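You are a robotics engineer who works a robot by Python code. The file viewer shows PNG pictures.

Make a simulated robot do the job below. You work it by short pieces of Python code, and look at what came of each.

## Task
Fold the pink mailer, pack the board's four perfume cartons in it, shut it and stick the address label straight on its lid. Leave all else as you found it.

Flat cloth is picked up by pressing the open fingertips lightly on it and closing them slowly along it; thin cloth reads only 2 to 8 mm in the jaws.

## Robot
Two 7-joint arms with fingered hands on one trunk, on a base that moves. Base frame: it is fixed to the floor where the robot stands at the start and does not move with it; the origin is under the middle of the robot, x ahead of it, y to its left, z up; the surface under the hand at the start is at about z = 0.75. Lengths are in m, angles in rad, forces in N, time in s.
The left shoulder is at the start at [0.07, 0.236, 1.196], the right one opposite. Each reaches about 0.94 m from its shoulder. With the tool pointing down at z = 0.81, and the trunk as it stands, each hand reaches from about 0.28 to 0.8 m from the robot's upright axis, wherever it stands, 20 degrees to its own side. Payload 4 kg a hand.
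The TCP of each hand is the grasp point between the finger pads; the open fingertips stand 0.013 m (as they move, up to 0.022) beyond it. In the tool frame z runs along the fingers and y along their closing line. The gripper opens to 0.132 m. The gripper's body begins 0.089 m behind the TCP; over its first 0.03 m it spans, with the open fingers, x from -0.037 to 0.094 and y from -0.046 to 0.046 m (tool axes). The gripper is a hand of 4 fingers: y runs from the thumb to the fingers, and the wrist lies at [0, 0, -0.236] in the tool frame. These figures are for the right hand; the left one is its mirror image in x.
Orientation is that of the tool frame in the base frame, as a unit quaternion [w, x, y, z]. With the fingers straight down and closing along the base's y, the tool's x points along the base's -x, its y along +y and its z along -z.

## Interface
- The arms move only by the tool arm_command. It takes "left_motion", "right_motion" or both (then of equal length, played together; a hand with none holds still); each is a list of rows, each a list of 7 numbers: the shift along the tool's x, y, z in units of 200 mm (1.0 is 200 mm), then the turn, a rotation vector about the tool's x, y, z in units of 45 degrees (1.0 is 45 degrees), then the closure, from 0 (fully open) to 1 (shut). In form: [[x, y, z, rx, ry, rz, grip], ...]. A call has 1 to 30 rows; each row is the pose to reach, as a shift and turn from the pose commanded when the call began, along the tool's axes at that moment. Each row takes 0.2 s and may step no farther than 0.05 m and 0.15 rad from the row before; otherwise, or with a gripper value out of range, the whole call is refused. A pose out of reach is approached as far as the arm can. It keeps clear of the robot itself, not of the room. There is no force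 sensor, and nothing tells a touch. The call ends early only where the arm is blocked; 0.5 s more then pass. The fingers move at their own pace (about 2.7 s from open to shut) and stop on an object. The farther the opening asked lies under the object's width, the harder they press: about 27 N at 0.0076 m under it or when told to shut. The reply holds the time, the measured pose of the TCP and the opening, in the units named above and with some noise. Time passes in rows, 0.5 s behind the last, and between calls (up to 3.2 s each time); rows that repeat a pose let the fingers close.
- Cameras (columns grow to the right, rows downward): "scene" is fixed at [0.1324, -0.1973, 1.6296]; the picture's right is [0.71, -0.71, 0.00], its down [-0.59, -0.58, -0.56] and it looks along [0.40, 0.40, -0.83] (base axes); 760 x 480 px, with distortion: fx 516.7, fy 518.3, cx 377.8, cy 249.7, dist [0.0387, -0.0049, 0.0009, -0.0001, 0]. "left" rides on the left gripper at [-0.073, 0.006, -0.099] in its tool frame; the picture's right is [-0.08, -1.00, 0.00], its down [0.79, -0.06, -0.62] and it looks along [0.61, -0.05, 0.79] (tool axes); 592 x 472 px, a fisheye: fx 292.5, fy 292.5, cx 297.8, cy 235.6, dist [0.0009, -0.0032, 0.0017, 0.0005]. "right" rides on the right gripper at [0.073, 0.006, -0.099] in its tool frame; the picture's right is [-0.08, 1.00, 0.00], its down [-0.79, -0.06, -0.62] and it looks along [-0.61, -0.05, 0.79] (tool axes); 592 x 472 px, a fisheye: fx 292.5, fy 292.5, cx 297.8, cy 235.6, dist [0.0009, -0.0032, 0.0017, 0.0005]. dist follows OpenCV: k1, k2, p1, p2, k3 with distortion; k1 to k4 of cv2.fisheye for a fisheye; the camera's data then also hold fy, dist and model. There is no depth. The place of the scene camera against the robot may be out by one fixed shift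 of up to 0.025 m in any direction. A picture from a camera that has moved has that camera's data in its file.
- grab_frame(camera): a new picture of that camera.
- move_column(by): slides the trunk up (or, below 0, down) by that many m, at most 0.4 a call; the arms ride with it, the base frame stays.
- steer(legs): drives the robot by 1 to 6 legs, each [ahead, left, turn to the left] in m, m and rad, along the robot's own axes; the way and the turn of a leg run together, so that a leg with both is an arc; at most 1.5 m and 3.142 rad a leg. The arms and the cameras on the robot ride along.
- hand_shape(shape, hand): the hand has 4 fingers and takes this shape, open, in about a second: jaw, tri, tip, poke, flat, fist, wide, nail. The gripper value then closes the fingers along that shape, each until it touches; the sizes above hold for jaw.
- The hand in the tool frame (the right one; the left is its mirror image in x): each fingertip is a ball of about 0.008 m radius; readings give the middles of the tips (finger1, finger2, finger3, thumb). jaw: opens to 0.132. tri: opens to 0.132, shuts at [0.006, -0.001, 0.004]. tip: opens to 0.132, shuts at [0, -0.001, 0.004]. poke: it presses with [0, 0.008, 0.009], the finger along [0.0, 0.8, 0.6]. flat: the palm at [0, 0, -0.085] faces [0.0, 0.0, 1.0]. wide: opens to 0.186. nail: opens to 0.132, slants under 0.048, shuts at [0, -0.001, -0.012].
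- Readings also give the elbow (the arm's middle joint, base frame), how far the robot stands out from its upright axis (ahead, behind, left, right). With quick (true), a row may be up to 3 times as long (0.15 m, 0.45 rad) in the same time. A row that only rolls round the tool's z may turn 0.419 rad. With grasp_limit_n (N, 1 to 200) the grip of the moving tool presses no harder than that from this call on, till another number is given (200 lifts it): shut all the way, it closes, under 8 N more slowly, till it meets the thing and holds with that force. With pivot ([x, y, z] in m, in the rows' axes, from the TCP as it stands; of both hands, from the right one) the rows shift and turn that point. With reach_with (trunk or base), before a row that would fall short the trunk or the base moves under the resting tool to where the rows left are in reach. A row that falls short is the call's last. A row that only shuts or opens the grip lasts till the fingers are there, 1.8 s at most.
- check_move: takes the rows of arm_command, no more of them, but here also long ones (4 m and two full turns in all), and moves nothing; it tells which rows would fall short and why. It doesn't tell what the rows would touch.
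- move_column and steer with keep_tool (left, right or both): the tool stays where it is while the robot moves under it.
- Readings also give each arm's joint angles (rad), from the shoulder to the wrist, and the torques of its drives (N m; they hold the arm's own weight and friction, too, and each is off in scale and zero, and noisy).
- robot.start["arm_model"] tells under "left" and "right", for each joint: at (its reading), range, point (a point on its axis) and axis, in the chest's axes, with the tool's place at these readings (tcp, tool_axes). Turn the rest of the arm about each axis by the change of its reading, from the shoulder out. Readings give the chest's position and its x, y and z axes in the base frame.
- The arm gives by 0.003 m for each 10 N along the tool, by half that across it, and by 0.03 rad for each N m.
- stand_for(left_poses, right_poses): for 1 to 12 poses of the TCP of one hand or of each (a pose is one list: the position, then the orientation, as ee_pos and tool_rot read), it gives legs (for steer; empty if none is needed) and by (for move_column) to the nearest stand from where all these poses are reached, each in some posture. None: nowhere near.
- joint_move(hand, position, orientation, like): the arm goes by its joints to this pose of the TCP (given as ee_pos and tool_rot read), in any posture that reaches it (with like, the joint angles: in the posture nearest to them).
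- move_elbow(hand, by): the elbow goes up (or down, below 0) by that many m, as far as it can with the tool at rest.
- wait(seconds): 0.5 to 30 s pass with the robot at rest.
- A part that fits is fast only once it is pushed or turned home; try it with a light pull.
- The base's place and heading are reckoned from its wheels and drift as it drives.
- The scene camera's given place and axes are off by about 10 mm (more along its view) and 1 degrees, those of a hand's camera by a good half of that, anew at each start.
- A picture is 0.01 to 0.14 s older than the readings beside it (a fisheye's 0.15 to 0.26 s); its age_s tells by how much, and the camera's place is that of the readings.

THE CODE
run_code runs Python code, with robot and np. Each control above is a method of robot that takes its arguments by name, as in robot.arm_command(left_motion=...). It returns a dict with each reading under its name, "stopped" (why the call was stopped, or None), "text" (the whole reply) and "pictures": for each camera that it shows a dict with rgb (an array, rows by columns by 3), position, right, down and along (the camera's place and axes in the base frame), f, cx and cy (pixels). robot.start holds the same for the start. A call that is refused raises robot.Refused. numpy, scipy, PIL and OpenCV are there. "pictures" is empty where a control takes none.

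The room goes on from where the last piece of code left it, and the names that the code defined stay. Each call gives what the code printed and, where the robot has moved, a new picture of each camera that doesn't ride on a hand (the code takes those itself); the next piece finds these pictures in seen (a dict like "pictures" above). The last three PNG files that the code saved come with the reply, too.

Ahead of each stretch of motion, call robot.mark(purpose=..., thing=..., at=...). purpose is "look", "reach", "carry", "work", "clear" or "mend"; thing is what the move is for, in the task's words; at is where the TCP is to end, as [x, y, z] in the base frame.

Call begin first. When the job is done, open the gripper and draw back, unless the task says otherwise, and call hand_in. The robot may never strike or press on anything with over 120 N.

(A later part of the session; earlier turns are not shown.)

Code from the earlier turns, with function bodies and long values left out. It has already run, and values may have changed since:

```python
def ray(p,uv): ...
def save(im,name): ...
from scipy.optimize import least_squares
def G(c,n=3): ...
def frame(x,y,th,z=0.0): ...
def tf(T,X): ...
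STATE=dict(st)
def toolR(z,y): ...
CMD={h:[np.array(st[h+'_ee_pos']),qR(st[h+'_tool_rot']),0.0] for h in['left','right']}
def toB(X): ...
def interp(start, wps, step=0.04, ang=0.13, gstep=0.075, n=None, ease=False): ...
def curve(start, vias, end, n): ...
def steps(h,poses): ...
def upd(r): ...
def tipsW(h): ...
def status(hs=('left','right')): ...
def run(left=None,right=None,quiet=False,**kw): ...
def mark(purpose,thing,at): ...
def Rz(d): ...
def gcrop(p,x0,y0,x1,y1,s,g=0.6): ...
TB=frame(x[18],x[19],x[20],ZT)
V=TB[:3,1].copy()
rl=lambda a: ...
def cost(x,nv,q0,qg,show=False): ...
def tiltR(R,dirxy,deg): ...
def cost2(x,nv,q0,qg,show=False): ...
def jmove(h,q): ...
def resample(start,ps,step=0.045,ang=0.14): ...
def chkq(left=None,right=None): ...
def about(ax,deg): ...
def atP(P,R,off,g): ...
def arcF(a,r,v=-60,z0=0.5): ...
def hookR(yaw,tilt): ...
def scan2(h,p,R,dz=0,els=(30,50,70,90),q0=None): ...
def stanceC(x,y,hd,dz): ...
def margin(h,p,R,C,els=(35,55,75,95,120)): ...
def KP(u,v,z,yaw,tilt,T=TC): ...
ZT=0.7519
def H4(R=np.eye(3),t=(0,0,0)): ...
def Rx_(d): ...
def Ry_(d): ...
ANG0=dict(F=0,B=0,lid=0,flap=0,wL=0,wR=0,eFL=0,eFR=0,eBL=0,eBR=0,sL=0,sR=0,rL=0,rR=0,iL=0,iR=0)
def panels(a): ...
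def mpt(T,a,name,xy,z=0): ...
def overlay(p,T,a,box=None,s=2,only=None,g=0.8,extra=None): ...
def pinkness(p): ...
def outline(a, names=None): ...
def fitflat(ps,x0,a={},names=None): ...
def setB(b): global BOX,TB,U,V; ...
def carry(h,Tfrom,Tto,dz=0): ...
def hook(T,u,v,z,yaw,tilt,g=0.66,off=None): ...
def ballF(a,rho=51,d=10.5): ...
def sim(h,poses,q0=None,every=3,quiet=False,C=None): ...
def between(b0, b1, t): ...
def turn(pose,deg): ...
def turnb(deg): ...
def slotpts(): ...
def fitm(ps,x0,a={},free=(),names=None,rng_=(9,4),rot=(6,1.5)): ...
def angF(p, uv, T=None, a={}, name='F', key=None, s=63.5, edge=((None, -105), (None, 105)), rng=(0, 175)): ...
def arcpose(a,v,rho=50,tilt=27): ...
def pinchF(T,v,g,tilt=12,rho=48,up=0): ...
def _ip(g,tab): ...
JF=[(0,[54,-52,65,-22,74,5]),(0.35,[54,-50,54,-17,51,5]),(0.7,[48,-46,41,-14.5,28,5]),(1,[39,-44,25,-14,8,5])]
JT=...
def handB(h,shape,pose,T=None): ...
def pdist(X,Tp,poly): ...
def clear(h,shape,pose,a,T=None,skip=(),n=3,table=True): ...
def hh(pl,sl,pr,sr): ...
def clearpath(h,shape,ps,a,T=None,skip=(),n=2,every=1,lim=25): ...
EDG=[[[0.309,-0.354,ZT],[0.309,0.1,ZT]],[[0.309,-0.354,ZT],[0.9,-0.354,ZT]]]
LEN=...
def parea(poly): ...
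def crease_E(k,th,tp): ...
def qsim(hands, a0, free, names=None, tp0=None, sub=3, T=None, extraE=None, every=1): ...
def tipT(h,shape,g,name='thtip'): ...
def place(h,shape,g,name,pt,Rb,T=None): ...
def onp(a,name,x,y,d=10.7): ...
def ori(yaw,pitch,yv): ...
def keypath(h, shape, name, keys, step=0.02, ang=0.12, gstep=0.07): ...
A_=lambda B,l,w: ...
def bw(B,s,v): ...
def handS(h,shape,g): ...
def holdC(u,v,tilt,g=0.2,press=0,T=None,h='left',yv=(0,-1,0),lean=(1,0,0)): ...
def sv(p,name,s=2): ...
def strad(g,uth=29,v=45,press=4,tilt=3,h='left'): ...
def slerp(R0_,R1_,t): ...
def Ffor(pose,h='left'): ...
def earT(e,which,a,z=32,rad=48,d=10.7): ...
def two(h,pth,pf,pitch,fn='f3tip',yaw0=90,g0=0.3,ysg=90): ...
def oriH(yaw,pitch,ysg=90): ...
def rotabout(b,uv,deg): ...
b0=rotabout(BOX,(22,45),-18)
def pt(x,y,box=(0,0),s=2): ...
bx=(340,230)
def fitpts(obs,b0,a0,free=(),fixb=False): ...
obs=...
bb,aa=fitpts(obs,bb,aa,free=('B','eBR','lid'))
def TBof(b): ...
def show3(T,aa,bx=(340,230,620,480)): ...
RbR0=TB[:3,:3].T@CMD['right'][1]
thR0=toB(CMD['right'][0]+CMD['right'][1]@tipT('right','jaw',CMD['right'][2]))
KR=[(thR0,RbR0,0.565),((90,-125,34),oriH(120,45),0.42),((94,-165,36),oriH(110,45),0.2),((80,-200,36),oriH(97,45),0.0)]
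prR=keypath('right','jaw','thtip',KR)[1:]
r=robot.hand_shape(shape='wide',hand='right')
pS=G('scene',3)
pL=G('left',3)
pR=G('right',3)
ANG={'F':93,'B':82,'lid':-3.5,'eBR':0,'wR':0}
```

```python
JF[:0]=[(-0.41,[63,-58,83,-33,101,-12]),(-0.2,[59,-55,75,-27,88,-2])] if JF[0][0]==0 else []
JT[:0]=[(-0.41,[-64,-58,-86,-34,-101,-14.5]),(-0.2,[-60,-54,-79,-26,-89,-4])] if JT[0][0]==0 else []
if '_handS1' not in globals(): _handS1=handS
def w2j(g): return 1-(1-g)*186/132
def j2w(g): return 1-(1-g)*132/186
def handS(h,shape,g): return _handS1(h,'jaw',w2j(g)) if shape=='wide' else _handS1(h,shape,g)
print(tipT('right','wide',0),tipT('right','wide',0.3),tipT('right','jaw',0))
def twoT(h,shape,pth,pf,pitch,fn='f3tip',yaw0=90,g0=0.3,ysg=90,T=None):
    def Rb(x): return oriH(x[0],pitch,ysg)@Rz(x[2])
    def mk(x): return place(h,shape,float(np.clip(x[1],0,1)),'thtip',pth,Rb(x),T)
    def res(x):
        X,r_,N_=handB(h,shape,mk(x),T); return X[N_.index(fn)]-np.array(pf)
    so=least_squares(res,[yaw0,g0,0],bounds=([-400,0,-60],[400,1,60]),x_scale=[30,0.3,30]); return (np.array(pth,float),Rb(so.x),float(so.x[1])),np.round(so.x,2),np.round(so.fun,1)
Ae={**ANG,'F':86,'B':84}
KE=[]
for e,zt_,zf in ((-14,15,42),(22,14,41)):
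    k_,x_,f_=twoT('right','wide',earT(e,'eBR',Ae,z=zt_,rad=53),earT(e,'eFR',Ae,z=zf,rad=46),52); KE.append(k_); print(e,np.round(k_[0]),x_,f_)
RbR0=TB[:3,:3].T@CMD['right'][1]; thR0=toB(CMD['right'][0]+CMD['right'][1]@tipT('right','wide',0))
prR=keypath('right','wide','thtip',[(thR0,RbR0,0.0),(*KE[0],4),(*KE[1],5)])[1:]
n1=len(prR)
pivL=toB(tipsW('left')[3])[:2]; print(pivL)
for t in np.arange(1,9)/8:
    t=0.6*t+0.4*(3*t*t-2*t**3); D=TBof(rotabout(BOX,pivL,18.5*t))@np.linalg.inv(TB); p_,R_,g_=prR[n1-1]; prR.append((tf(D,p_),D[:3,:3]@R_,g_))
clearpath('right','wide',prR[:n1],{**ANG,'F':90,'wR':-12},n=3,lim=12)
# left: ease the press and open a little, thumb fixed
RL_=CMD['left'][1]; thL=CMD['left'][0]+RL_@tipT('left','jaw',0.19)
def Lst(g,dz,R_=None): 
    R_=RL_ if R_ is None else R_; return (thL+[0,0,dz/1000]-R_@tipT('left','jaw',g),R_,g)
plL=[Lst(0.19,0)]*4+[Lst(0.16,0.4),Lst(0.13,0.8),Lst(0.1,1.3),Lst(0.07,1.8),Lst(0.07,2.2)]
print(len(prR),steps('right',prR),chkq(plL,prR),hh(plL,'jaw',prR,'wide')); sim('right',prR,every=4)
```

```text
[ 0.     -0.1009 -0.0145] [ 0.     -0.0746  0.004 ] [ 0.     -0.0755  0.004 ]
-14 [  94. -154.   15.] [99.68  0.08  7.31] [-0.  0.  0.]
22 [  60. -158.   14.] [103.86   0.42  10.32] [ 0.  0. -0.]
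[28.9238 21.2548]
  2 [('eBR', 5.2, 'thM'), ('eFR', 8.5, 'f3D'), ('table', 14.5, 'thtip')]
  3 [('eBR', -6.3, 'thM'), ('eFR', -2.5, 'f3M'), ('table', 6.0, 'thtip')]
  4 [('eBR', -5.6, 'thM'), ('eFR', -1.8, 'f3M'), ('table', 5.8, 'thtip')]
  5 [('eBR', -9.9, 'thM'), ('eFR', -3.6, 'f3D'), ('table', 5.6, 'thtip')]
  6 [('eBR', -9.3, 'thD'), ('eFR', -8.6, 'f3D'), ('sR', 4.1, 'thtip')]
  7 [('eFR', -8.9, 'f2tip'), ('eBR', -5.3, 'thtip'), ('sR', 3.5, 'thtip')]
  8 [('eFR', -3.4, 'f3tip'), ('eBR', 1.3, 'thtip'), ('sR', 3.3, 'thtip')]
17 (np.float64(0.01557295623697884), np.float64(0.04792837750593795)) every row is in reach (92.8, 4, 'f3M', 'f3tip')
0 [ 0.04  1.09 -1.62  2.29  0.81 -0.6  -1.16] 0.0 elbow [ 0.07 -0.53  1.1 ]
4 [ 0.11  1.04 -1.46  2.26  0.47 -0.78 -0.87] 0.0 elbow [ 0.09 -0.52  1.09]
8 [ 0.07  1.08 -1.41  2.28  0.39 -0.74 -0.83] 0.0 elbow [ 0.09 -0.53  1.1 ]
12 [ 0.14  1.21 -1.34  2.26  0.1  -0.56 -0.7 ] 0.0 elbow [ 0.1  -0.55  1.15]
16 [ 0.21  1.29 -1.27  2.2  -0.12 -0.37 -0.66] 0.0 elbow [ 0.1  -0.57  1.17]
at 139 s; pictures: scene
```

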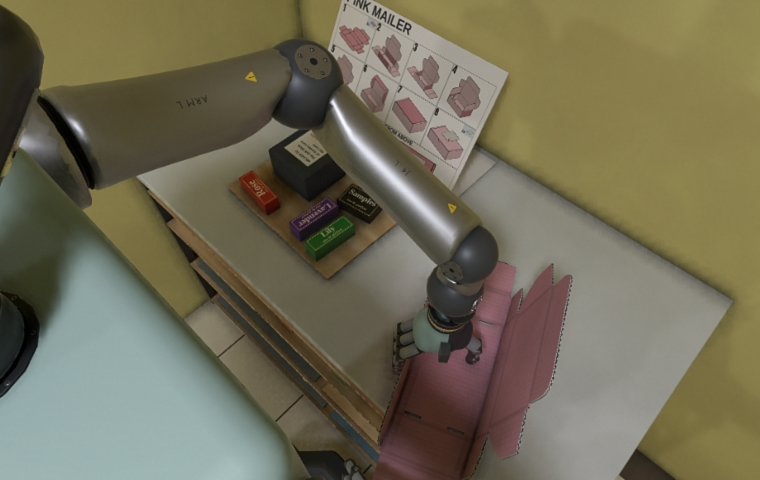

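```python
print(LEN)
def keyfrom(pth,pf,pitch,shape='wide',h='right',**kw):
    k_,x_,f_=twoT(h,shape,pth,pf,pitch,**kw); print(np.round(pth),np.round(pf),x_,f_); return k_
KE=[keyfrom((101,-166,18),(-101,-160,42),52),keyfrom((84,-163,15),(-84,-156,41),52),keyfrom(earT(22,'eBR',Ae,z=14,rad=55),earT(22,'eFR',Ae,z=41,rad=48),52)]
prR=keypath('right','wide','thtip',[(thR0,RbR0,0.0),(*KE[0],3),KE[1],KE[2]])[1:]; n1=len(prR)
clearpath('right','wide',prR[:4],{**ANG,'F':90,'wR':-12},n=3,lim=12)
KE2=[keyfrom(earT(e,'eBR',Ae,z=zt_,rad=rd),earT(e,'eFR',Ae,z=zf,rad=rd-5),52) for e,zt_,zf,rd in ((45,16,41,54),(70,21,41,52),(92,25,41,50))]
pr2=keypath('right','wide','thtip',[KE[2]]+KE2)[1:]
for Le in (58,210):
    LEN['eFR']=LEN['eBR']=Le
    o,tp=qsim([('right','wide',prR+pr2)],{**ANG,'F':86,'wR':-12},['F','B','eFR','eBR'],names=['F','B','eFR','eBR'],tp0={'F':69,'B':83},every=2,extraE=lambda aa,P:0.5*0.01*max(0,84-aa['F'])**2)
```

```text
{'F': 210, 'B': 210, 'lid': 194, 'flap': 184, 'wL': 126, 'wR': 126, 'eFL': 58, 'eFR': 58, 'eBL': 58, 'eBR': 58, 'sL': 141, 'sR': 141, 'rL': 133, 'rR': 133, 'iL': 133, 'iR': 133}
[ 101 -166   18] [-101 -160   42] [98.21  0.    5.46] [ 0.3 -0.  -0. ]
[  84 -163   15] [ -84 -156   41] [99.99  0.19  7.36] [0. 0. 0.]
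[  60. -160.   14.] [ -64. -154.   41.] [104.04   0.43  10.45] [-0.  0. -0.]
  2 [('eFR', 4.1, 'f3M'), ('eBR', 5.0, 'thM'), ('table', 9.0, 'thtip')]
  3 [('eBR', 2.1, 'thM'), ('eFR', 2.6, 'f3M'), ('table', 8.0, 'thtip')]
[  40. -151.   16.] [ -45. -147.   41.] [111.56   0.64  13.65] [-0. -0.  0.]
[  26. -133.   21.] [ -31. -131.   41.] [118.76   0.79  13.1 ] [0. 0. 0.]
[  21. -114.   25.] [ -26. -114.   41.] [119.69   0.86   6.89] [ 0.  0. -0.]
0 {'F': 84, 'B': 83, 'eFR': 0, 'eBR': 0} []
2 {'F': 84, 'B': 83, 'eFR': 0, 'eBR': 0} []
4 {'F': 84, 'B': 83, 'eFR': 2, 'eBR': 0} []
6 {'F': 84, 'B': 84, 'eFR': 12, 'eBR': 7} [('R.f3D', 'eFR', [58, -50, -10], 0.2), ('R.thM', 'eBR', [71, 32, -10], 0.1)]
8 {'F': 84, 'B': 84, 'eFR': 20, 'eBR': 16} [('R.f3D', 'eFR', [57, -49, -10], 0.3), ('R.thtip', 'eBR', [55, 12, -11], 0.2)]
10 {'F': 84, 'B': 84, 'eFR': 28, 'eBR': 28} [('R.f3tip', 'eFR', [49, -38, -10], 0.5), ('R.thtip', 'eBR', [54, 11, -11], 0.4)]
12 {'F': 84, 'B': 84, 'eFR': 39, 'eBR': 39} [('R.f3tip', 'eFR', [50, -37, -10], 0.5), ('R.thtip', 'eBR', [53, 11, -11], 0.5)]
14 {'F': 84, 'B': 85, 'eFR': 52, 'eBR': 53} [('R.f3tip', 'eFR', [49, -36, -9], 0.6), ('R.thtip', 'eBR', [52, 13, -11], 0.6)]
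16 {'F': 84, 'B': 84, 'eFR': 69, 'eBR': 70} [('R.f3tip', 'eFR', [48, -35, -9], 0.7), ('R.thtip', 'eBR', [52, 15, -10], 0.7)]
18 {'F': 84, 'B': 83, 'eFR': 90, 'eBR': 92} [('R.f3tip', 'eFR', [47, -35, -9], 0.9), ('R.thtip', 'eBR', [50, 17, -10], 0.8)]
0 {'F': 84, 'B': 83, 'eFR': 0, 'eBR': 0} []
2 {'F': 84, 'B': 83, 'eFR': 0, 'eBR': 0} []
4 {'F': 84, 'B': 83, 'eFR': 2, 'eBR': 0} [('R.f3D', 'eFR', [59, -50, -10], 0.1)]
6 {'F': 84, 'B': 86, 'eFR': 12, 'eBR': 6} [('R.f3D', 'eFR', [58, -50, -9], 0.6), ('R.thM', 'eBR', [71, 32, -10], 0.3)]
8 {'F': 84, 'B': 86, 'eFR': 19, 'eBR': 15} [('R.f3D', 'eFR', [57, -49, -9], 1.0), ('R.thtip', 'eBR', [55, 12, -10], 0.8)]
10 {'F': 87, 'B': 88, 'eFR': 25, 'eBR': 26} [('R.f3tip', 'eFR', [48, -39, -9], 1.5), ('R.thtip', 'eBR', [54, 12, -10], 1.5)]
12 {'F': 90, 'B': 89, 'eFR': 35, 'eBR': 38} [('R.f3tip', 'eFR', [48, -40, -9], 1.9), ('R.thtip', 'eBR', [53, 14, -10], 1.8)]
14 {'F': 87, 'B': 90, 'eFR': 50, 'eBR': 51} [('R.f3tip', 'eFR', [48, -38, -9], 2.2), ('R.thtip', 'eBR', [51, 16, -10], 2.1)]
16 {'F': 84, 'B': 89, 'eFR': 68, 'eBR': 68} [('R.f3tip', 'eFR', [49, -35, -9], 2.6), ('R.thtip', 'eBR', [51, 18, -10], 2.5)]
18 {'F': 84, 'B': 83, 'eFR': 89, 'eBR': 90} [('R.f3tip', 'eFR', [47, -35, -8], 3.2), ('R.thtip', 'eBR', [51, 17, -9], 3.0)]
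at 139 s; pictures: none, as the robot has not moved
```

```python
KE[2]=keyfrom(earT(24,'eBR',Ae,z=14,rad=54),earT(24,'eFR',Ae,z=41,rad=47),52)
prR=keypath('right','wide','thtip',[(thR0,RbR0,0.0),(*KE[0],3),KE[1],KE[2]])[1:]; n1=len(prR)
for t in np.arange(1,9)/8:
    t=0.6*t+0.4*(3*t*t-2*t**3); D=TBof(rotabout(BOX,pivL,19*t))@np.linalg.inv(TB); p_,R_,g_=prR[n1-1]; prR.append((tf(D,p_),D[:3,:3]@R_,g_))
plL=[Lst(0.19,0)]*(n1-5)+[Lst(0.16,0.4),Lst(0.13,0.8),Lst(0.1,1.3),Lst(0.07,1.8),Lst(0.07,2.2)]
mark('mend','pink mailer: take both right ears, turn it back',prR[-1][0])
run(plL,prR); print(np.round(np.array(STATE['right_fingertips'])*1000,1), tipT('right','wide',CMD['right'][2]))
pS=G('scene',3); pL=G('left',3); pR=G('right',3)
b0=rotabout(BOX,pivL,17); aa={**ANG,'F':80,'B':84,'eFR':28,'eBR':18,'wR':-15}
show3(TBof(b0),aa)
```

```text
[  58. -159.   14.] [ -62. -152.   41.] [104.42   0.44  10.7 ] [ 0.  0. -0.]
["left joints allow a turn about the tool's z of: [2.269, -4.014]", "right joints allow a turn about the tool's z of: [3.665, -2.269]"]
t 143.6
left B [-39.3  -0.4  16.6] dev [ 1.  -0.4  0.5] rot dev [ 0.  -0.1  0.1] w 0.1229 g 0.07
   tips [[-111.2, 0.6, 15.0], [-105.1, -20.8, 15.7], [-99.0, -42.7, 15.4], [28.3, 21.0, 8.6]]
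   q [1.414, -0.012, -2.077, 1.482, -1.096, -0.087, -0.92] tau [17.51, -1.41, 6.41, 0.45, 0.17, -0.06, 0.02]
right B [  61.8 -167.9   25. ] dev [ 0.8 -0.7  0.8] rot dev [0.1 0.4 0.1] w 0.1036 g 0.442
   tips [[11.8, -207.9, 14.3], [7.0, -190.0, 28.6], [-0.1, -172.9, 42.1], [116.1, -140.3, 15.6]]
   q [0.417, 1.325, -1.515, 2.203, -0.066, -0.33, -0.648] tau [7.23, 10.09, 4.05, 5.41, 0.84, 0.6, 0.08]
[[ 22.9  60.5   5.1]
 [ -0.5  59.    4.8]
 [-23.4  59.8   5.4]
 [ -0.3 -61.6   2.9]] [ 0.     -0.0615  0.004 ]
at 144 s; pictures: scene, S.png, L.png, R.png
```

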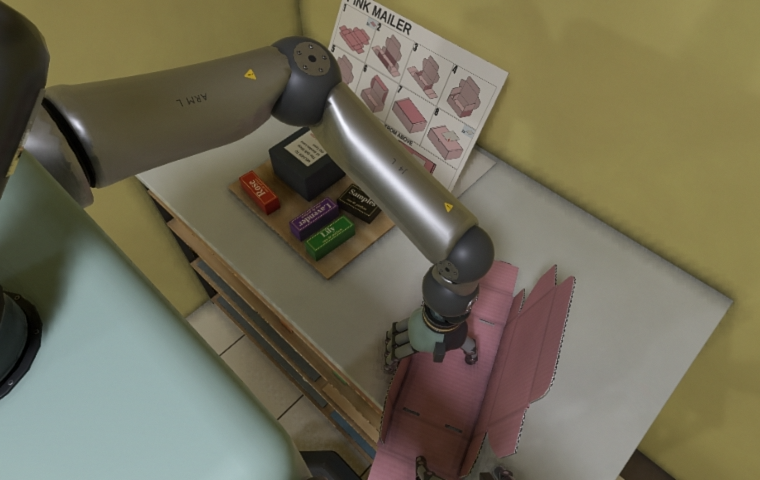

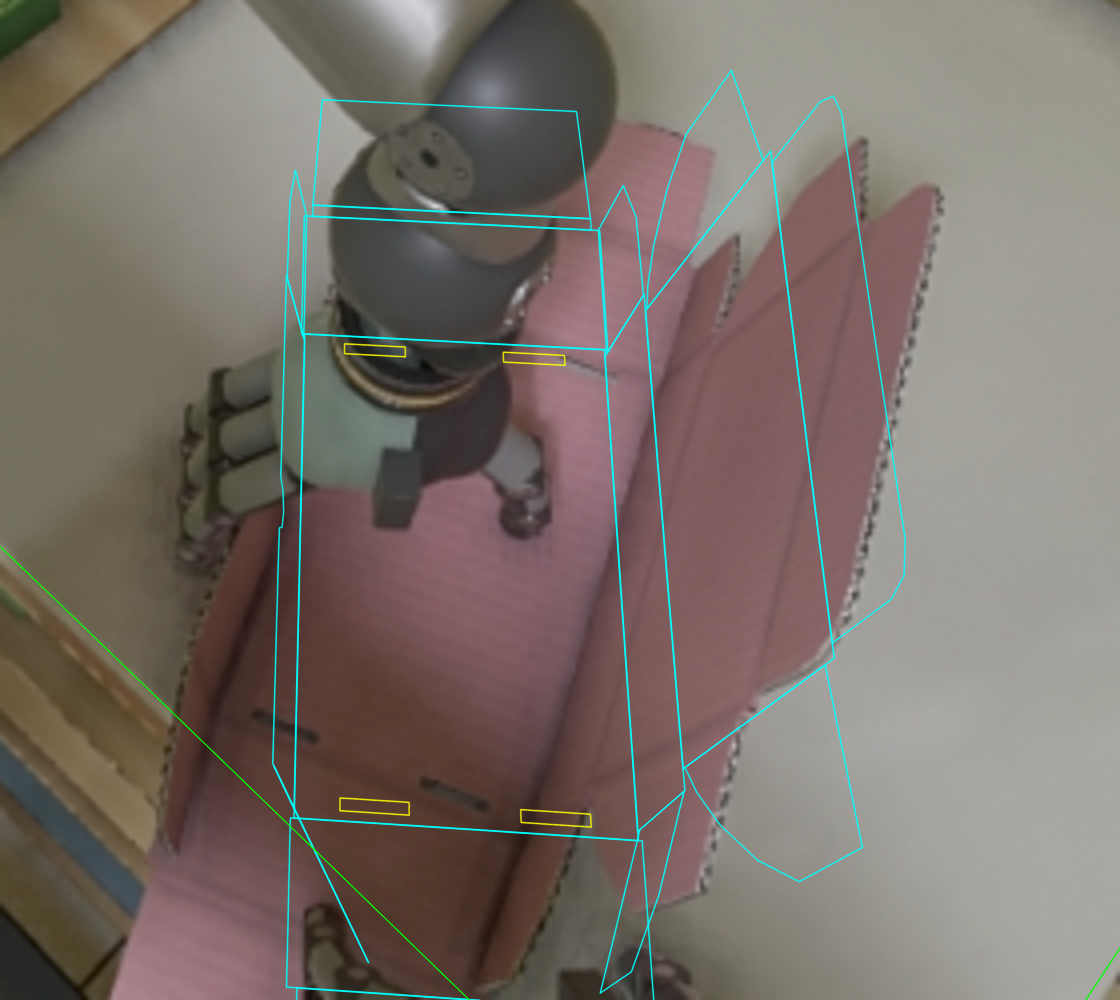

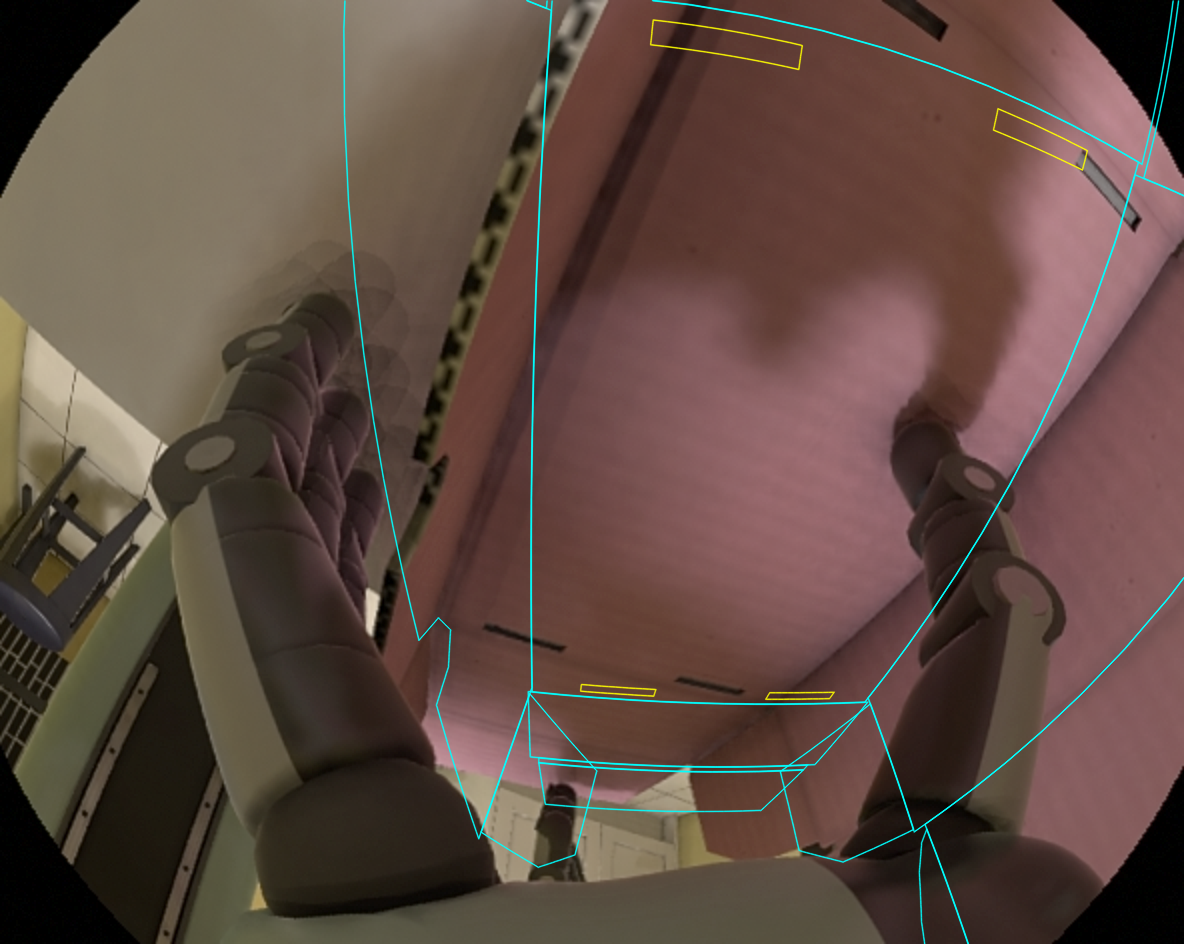

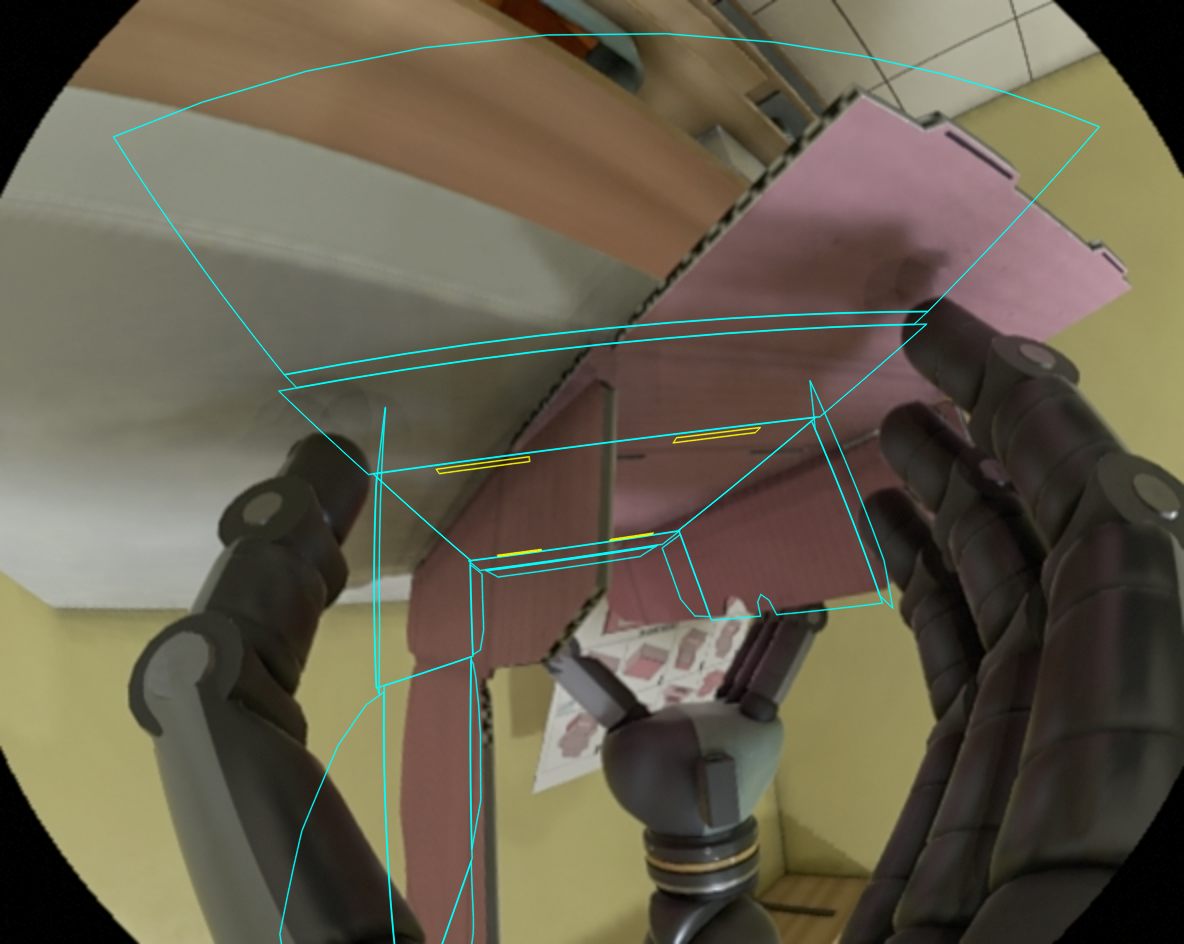

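```python
bx=(340,230)
obs=[(pL,pt(1110,192),'base',(36.5,102)),(pL,pt(525,637),'base',(-36.5,-102)),(pL,pt(710,686),'base',(36.5,-102)),
(pS,pt(590,368,bx,4),'base',(36.5,102)),(pS,pt(285,727,bx,4),'base',(-36.5,-102)),(pS,pt(454,795,bx,4),'base',(36.5,-102))]
bb,aa=fitpts(obs,BOX,{**ANG,'F':78,'B':80,'eBR':5,'eFR':5,'wR':-15}); print(bb)
bb2,aa,sc_=fitm([pS,pL,pR],bb,aa,free=('B','lid'),rng_=(0.1,4),rot=(0,1.5)); print(bb2,aa)
show3(TBof(bb),aa)
save(gcrop(pR,280,150,520,340,5,0.6),'/tmp/R2.png')
```

```text
res [0.2 1.2 0.7 0.7 1.1 1. ]
[  0.4458  -0.0622 -68.1929]
[  0.4456  -0.0618 -67.9866] {'F': 78, 'B': 79.8, 'lid': -3.0, 'eBR': 5, 'wR': -15, 'eFR': 5}
at 144 s; pictures: L.png, R.png, R2.png
```

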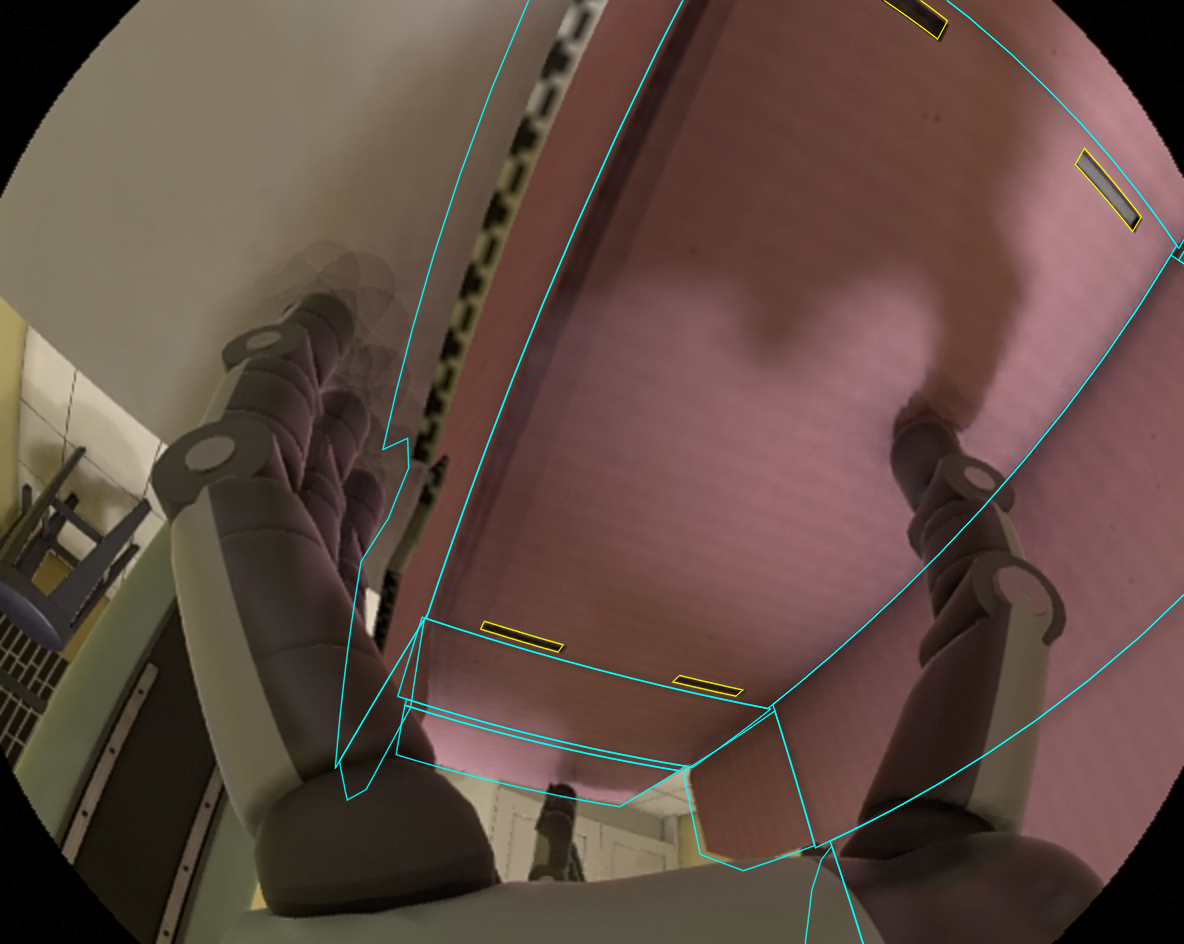

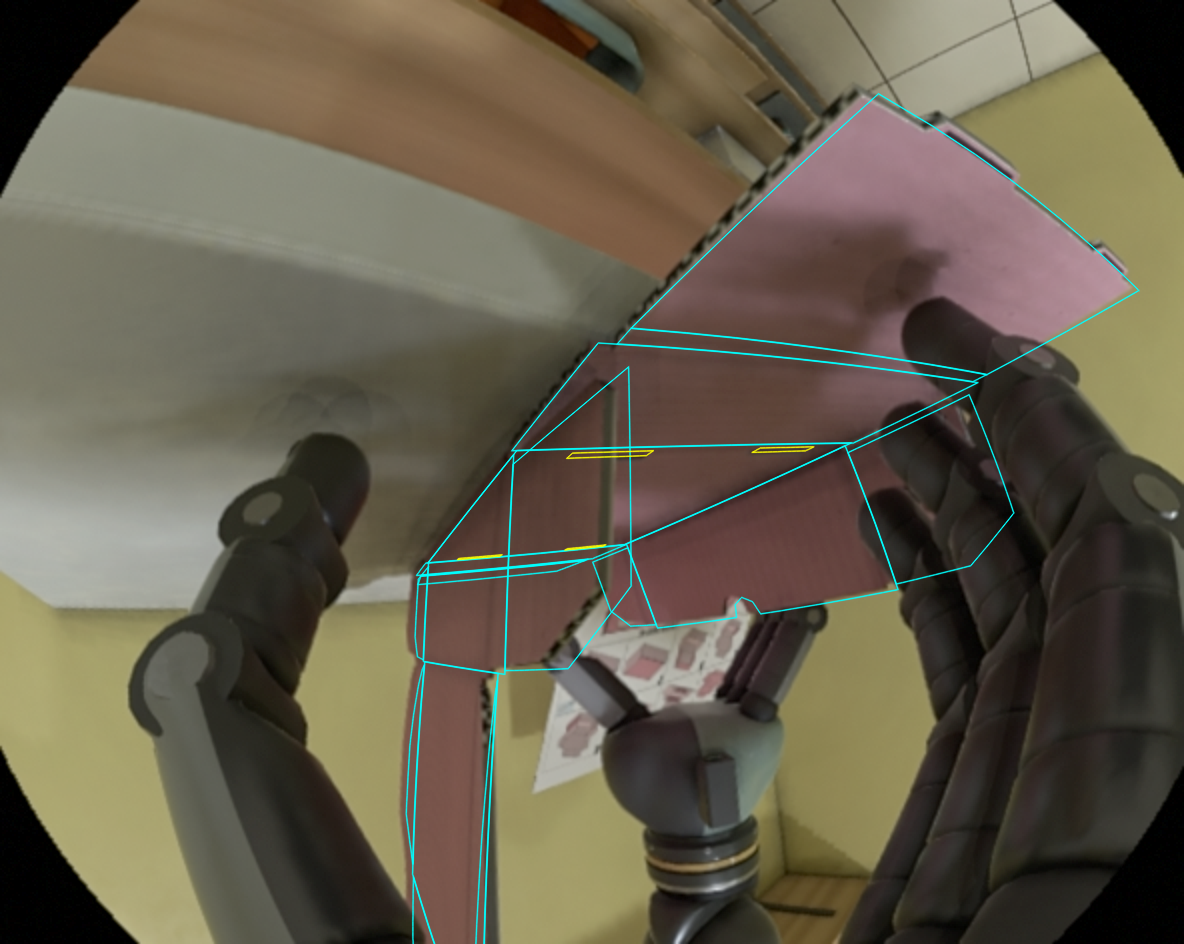

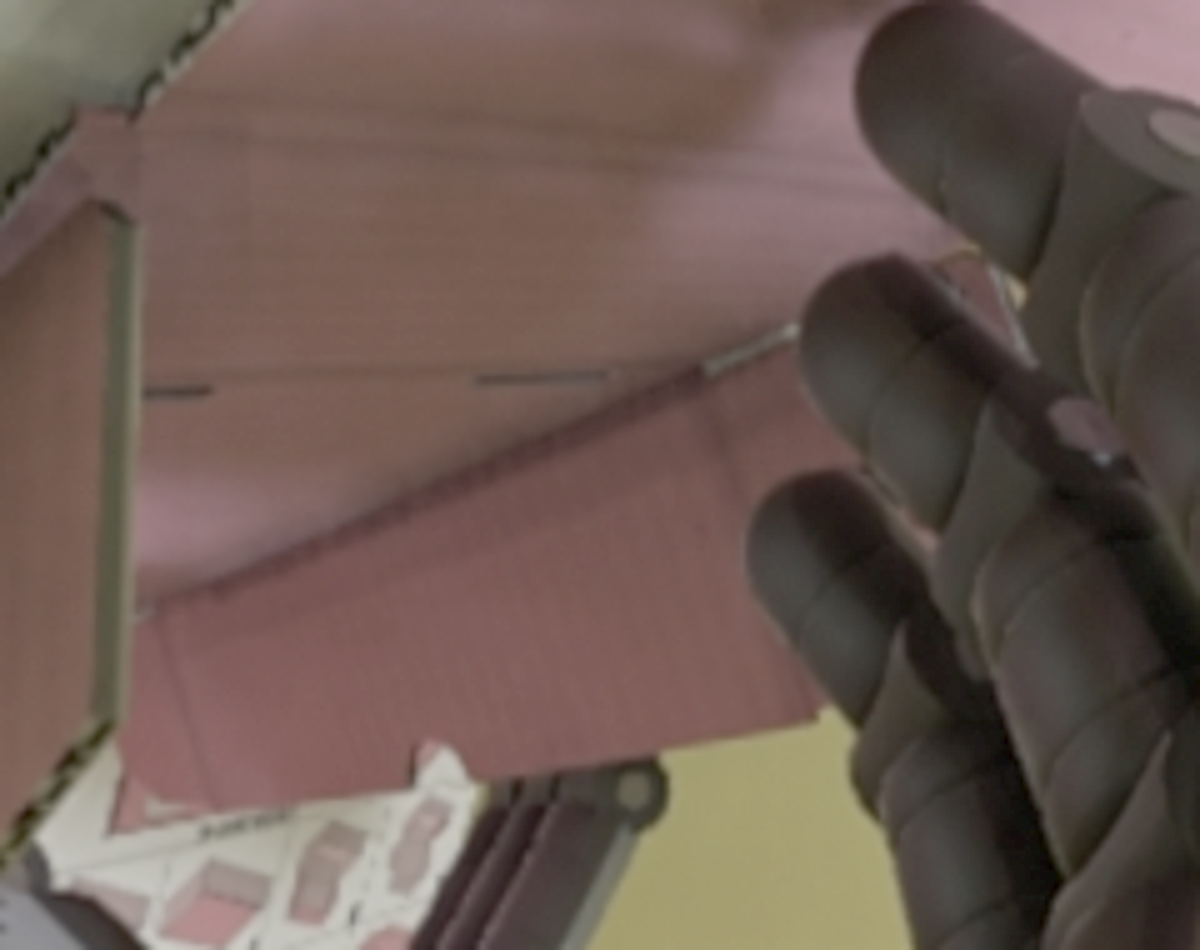

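```python
setB(np.array([0.4457,-0.0621,-68.1])); ANG={'F':85,'B':80,'lid':-3,'eBR':3,'eFR':3,'wR':-15}
LEN['eFR']=LEN['eBR']=58
def pinchRoot(T,v,g,lean,zc=11.0,h='left'):
    # lean: outward lean of the tool, deg; zc: height of the tips' middles
    t=np.radians(lean); Rb=toolR([np.sin(t),0,-np.cos(t)],[-1,0,0]); R_=T[:3,:3]@Rb
    c=np.array([-69.9-(zc-1.7)*np.tan(t),v,zc])/1000
    return (tf(T,c)-R_@np.array([0,-0.0005,0.0045]),R_,g)
thL=toB(CMD['left'][0]+CMD['left'][1]@tipT('left','jaw',0.07)); RbL0=TB[:3,:3].T@CMD['left'][1]; print(thL)
Rv=toolR([0,0,-1],[-1,0,0])
plL=keypath('left','jaw','thtip',[(thL,RbL0,0.07),(thL+[-1,0,2],slerp(RbL0,Rv,0.6),0.07,2),(thL+[-10,6,13],Rv,0.12,2)])[1:]
plL+=interp(plL[-1],[(*pinchRoot(TB,40,0.45,5,19),5),(*pinchRoot(TB,45,0.8,10,15),5),(*pinchRoot(TB,45,1.0,10,13.5),4)])+[pinchRoot(TB,45,1.0,10,13.5)]
clearpath('left','jaw',plL,{**ANG,'F':72},n=2,lim=8)
BN=np.array([0.43,-0.055,-47.0]); TN=TBof(BN)
kpre=keyfrom((101,-203,30),(-101,-197,54),52)
ppre=place('right','wide',0.0,'thtip',kpre[0],kpre[1],TN)
prR=curve(CMD['right'],[CMD['right'][0]-0.03*V+[0,0,0.012]],ppre,10)
print('old'); clearpath('right','wide',prR,ANG,n=2,lim=15)
n1=len(plL)
for t in np.arange(1,10)/9:
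    t=0.6*t+0.4*(3*t*t-2*t**3); Tt=TBof(BOX+(BN-BOX)*t); plL.append(pinchRoot(Tt,45,1.0,10-3*t,13.5+1.5*np.sin(np.pi*t)))
    print(round(t,2),clear('right','wide',ppre,{**ANG,'F':80},Tt,n=2))
plL+=[pinchRoot(TN,45,1.0,7,zc) for zc in (10,7.5)]
print(len(plL),steps('left',plL),steps('right',prR),chkq(plL,prR)); sim('left',plL,every=7)
```

```text
[28.0304 18.6752  8.4   ]
  0 [('F', -9.2, 'f3M'), ('base', -1.3, 'thtip')]
  1 [('F', -5.4, 'f3P'), ('base', -0.3, 'thtip')]
  2 [('F', 1.2, 'f3P'), ('base', 5.2, 'thtip')]
  3 [('F', 6.7, 'f2M'), ('base', 10.7, 'thtip')]
  7 [('table', 7.4, 'f1tip'), ('base', 12.7, 'thtip')]
  8 [('table', 6.6, 'f1tip'), ('base', 13.0, 'thtip')]
  9 [('table', 5.5, 'f1tip'), ('base', 12.7, 'thtip')]
  10 [('table', 4.5, 'f1tip'), ('base', 12.2, 'thtip')]
  11 [('table', 3.8, 'f1tip'), ('base', 11.6, 'thtip')]
  12 [('table', 3.2, 'f1tip'), ('base', 10.6, 'thtip')]
  13 [('table', 2.7, 'f1tip'), ('base', 9.3, 'thtip')]
  14 [('table', 2.9, 'f1tip'), ('F', 7.6, 'f3tip')]
  15 [('table', 3.1, 'f1tip'), ('F', 4.4, 'f2tip')]
  16 [('F', 1.1, 'f3tip'), ('table', 3.3, 'f1tip')]
  17 [('F', -2.1, 'f3tip'), ('table', 3.5, 'f1tip')]
  18 [('F', -2.1, 'f3tip'), ('table', 3.5, 'f1tip')]
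[ 101 -203   30] [-101 -197   54] [98.21  0.    5.46] [ 0.3 -0.  -0. ]
old
  0 [('iR', 5.1, 'f1tip'), ('table', 6.5, 'thtip')]
  1 [('iR', 6.9, 'f1tip'), ('table', 8.1, 'thtip')]
  2 [('iR', 8.3, 'f1tip'), ('table', 9.5, 'thtip')]
  3 [('iR', 9.9, 'f1tip'), ('table', 11.3, 'thtip')]
  4 [('iR', 12.6, 'f1tip'), ('table', 14.1, 'thtip')]
0.08 [('table', (21.0, 'thtip')), ('iR', (26.6, 'f1tip'))]
0.18 [('table', (21.0, 'thtip')), ('iR', (24.9, 'f1tip'))]
0.3 [('table', (21.0, 'thtip')), ('iR', (22.9, 'f1tip'))]
0.43 [('iR', (20.7, 'f1tip')), ('table', (21.0, 'thtip'))]
0.57 [('iR', (19.0, 'f1tip')), ('table', (21.0, 'thtip'))]
0.7 [('iR', (20.9, 'f1tip')), ('table', (21.0, 'thtip'))]
0.82 [('table', (21.0, 'thtip')), ('iR', (25.6, 'f1tip'))]
0.92 [('table', (21.0, 'thtip')), ('eFR', (29.3, 'f3tip'))]
1.0 [('table', (21.0, 'thtip')), ('eFR', (29.6, 'f3tip'))]
30 (np.float64(0.009669697083155966), np.float64(0.09972652369921435)) (np.float64(0.005209865849622001), np.float64(0.007336680859914498)) every row is in reach
0 [ 1.38  0.03 -2.02  1.48 -1.13 -0.13 -1.08] 0.0 elbow [0.41 0.22 1.21]
7 [ 1.31  0.26 -1.89  1.59 -1.11 -0.26 -1.45] 0.0 elbow [0.4  0.29 1.2 ]
14 [ 1.21  0.39 -1.78  1.65 -1.05 -0.35 -1.59] 0.0 elbow [0.38 0.33 1.17]
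21 [ 1.19  0.39 -1.77  1.69 -1.09 -0.41 -1.44] 0.0 elbow [0.38 0.34 1.17]
28 [ 1.22  0.36 -1.84  1.77 -1.12 -0.47 -1.05] 0.0 elbow [0.38 0.33 1.17]
29 [ 1.21  0.36 -1.85  1.76 -1.12 -0.47 -1.06] 0.0 elbow [0.38 0.32 1.17]
at 144 s; pictures: scene
```

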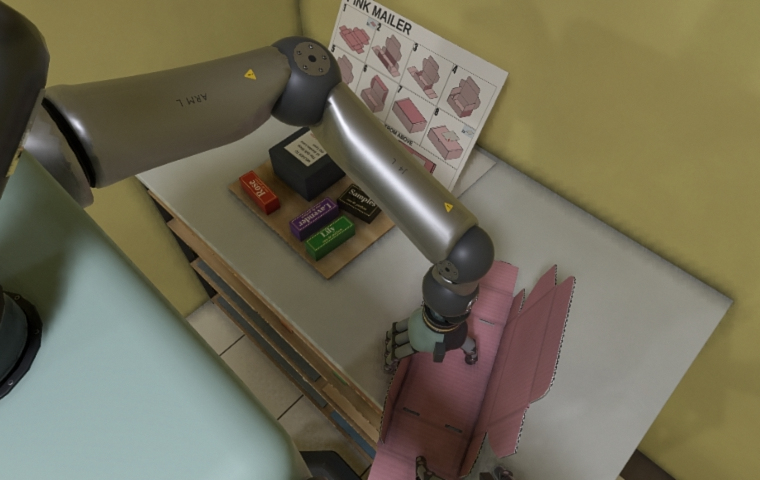

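```python
plL[-1]=pinchRoot(TN,45,1.0,7,8.5); plL[-2]=pinchRoot(TN,45,1.0,7,11)
mark('mend','pink mailer: pinch front wall, turn it back',plL[-1][0])
run(plL,prR); print(np.round(np.array(STATE['left_fingertips'])*1000,1))
pS=G('scene',3); pL=G('left',3); pR=G('right',3)
bb,aa,sc_=fitm([pS,pL,pR],BN,{**ANG,'F':80},free=(),rng_=(9,4),rot=(6,1.5)); print(bb,aa,sc_)
show3(TBof(bb),aa,(360,200,640,480))
```

```text
["left joints allow a turn about the tool's z of: [2.269, -4.189]", "right joints allow a turn about the tool's z of: [3.84, -2.094]"]
t 151.6
left B [-95.8   3.6  17.3] dev [-0.2 -0.6  4.4] rot dev [ 0.1 -0.1  0. ] w 0.0052 g 1.0
   tips [[-111.2, 22.0, 13.0], [-102.6, 1.7, 12.3], [-95.1, -20.2, 12.8], [-90.2, 5.6, 16.8]]
   q [1.412, 0.262, -2.117, 1.799, -0.92, -0.354, -0.922] tau [14.34, -1.45, 4.39, 0.68, 0.48, -0.1, 0.02]
right B [  60.9 -199.3   24. ] dev [ 1.7  0.5 -0.5] rot dev [ 0.2  0.  -0.2] w 0.1851 g 0.0
   tips [[-21.3, -264.5, 26.0], [-27.0, -248.8, 39.6], [-34.9, -231.6, 53.2], [157.6, -165.1, 30.9]]
   q [0.309, 1.344, -1.569, 2.251, 0.143, -0.4, -0.805] tau [6.31, 10.77, 3.71, 4.77, 0.71, 0.7, 0.01]
[[-22.7   8.2   3.3]
 [ -0.7   7.6   4.1]
 [ 22.4   8.4   3.5]
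 [  0.1  -5.8   1.2]]
[  0.43    -0.058  -48.3923] {'F': 80, 'B': 80, 'lid': -3, 'eBR': 3, 'eFR': 3, 'wR': -15} -35.19893606057538
at 152 s; pictures: scene, S.png, L.png, R.png
```

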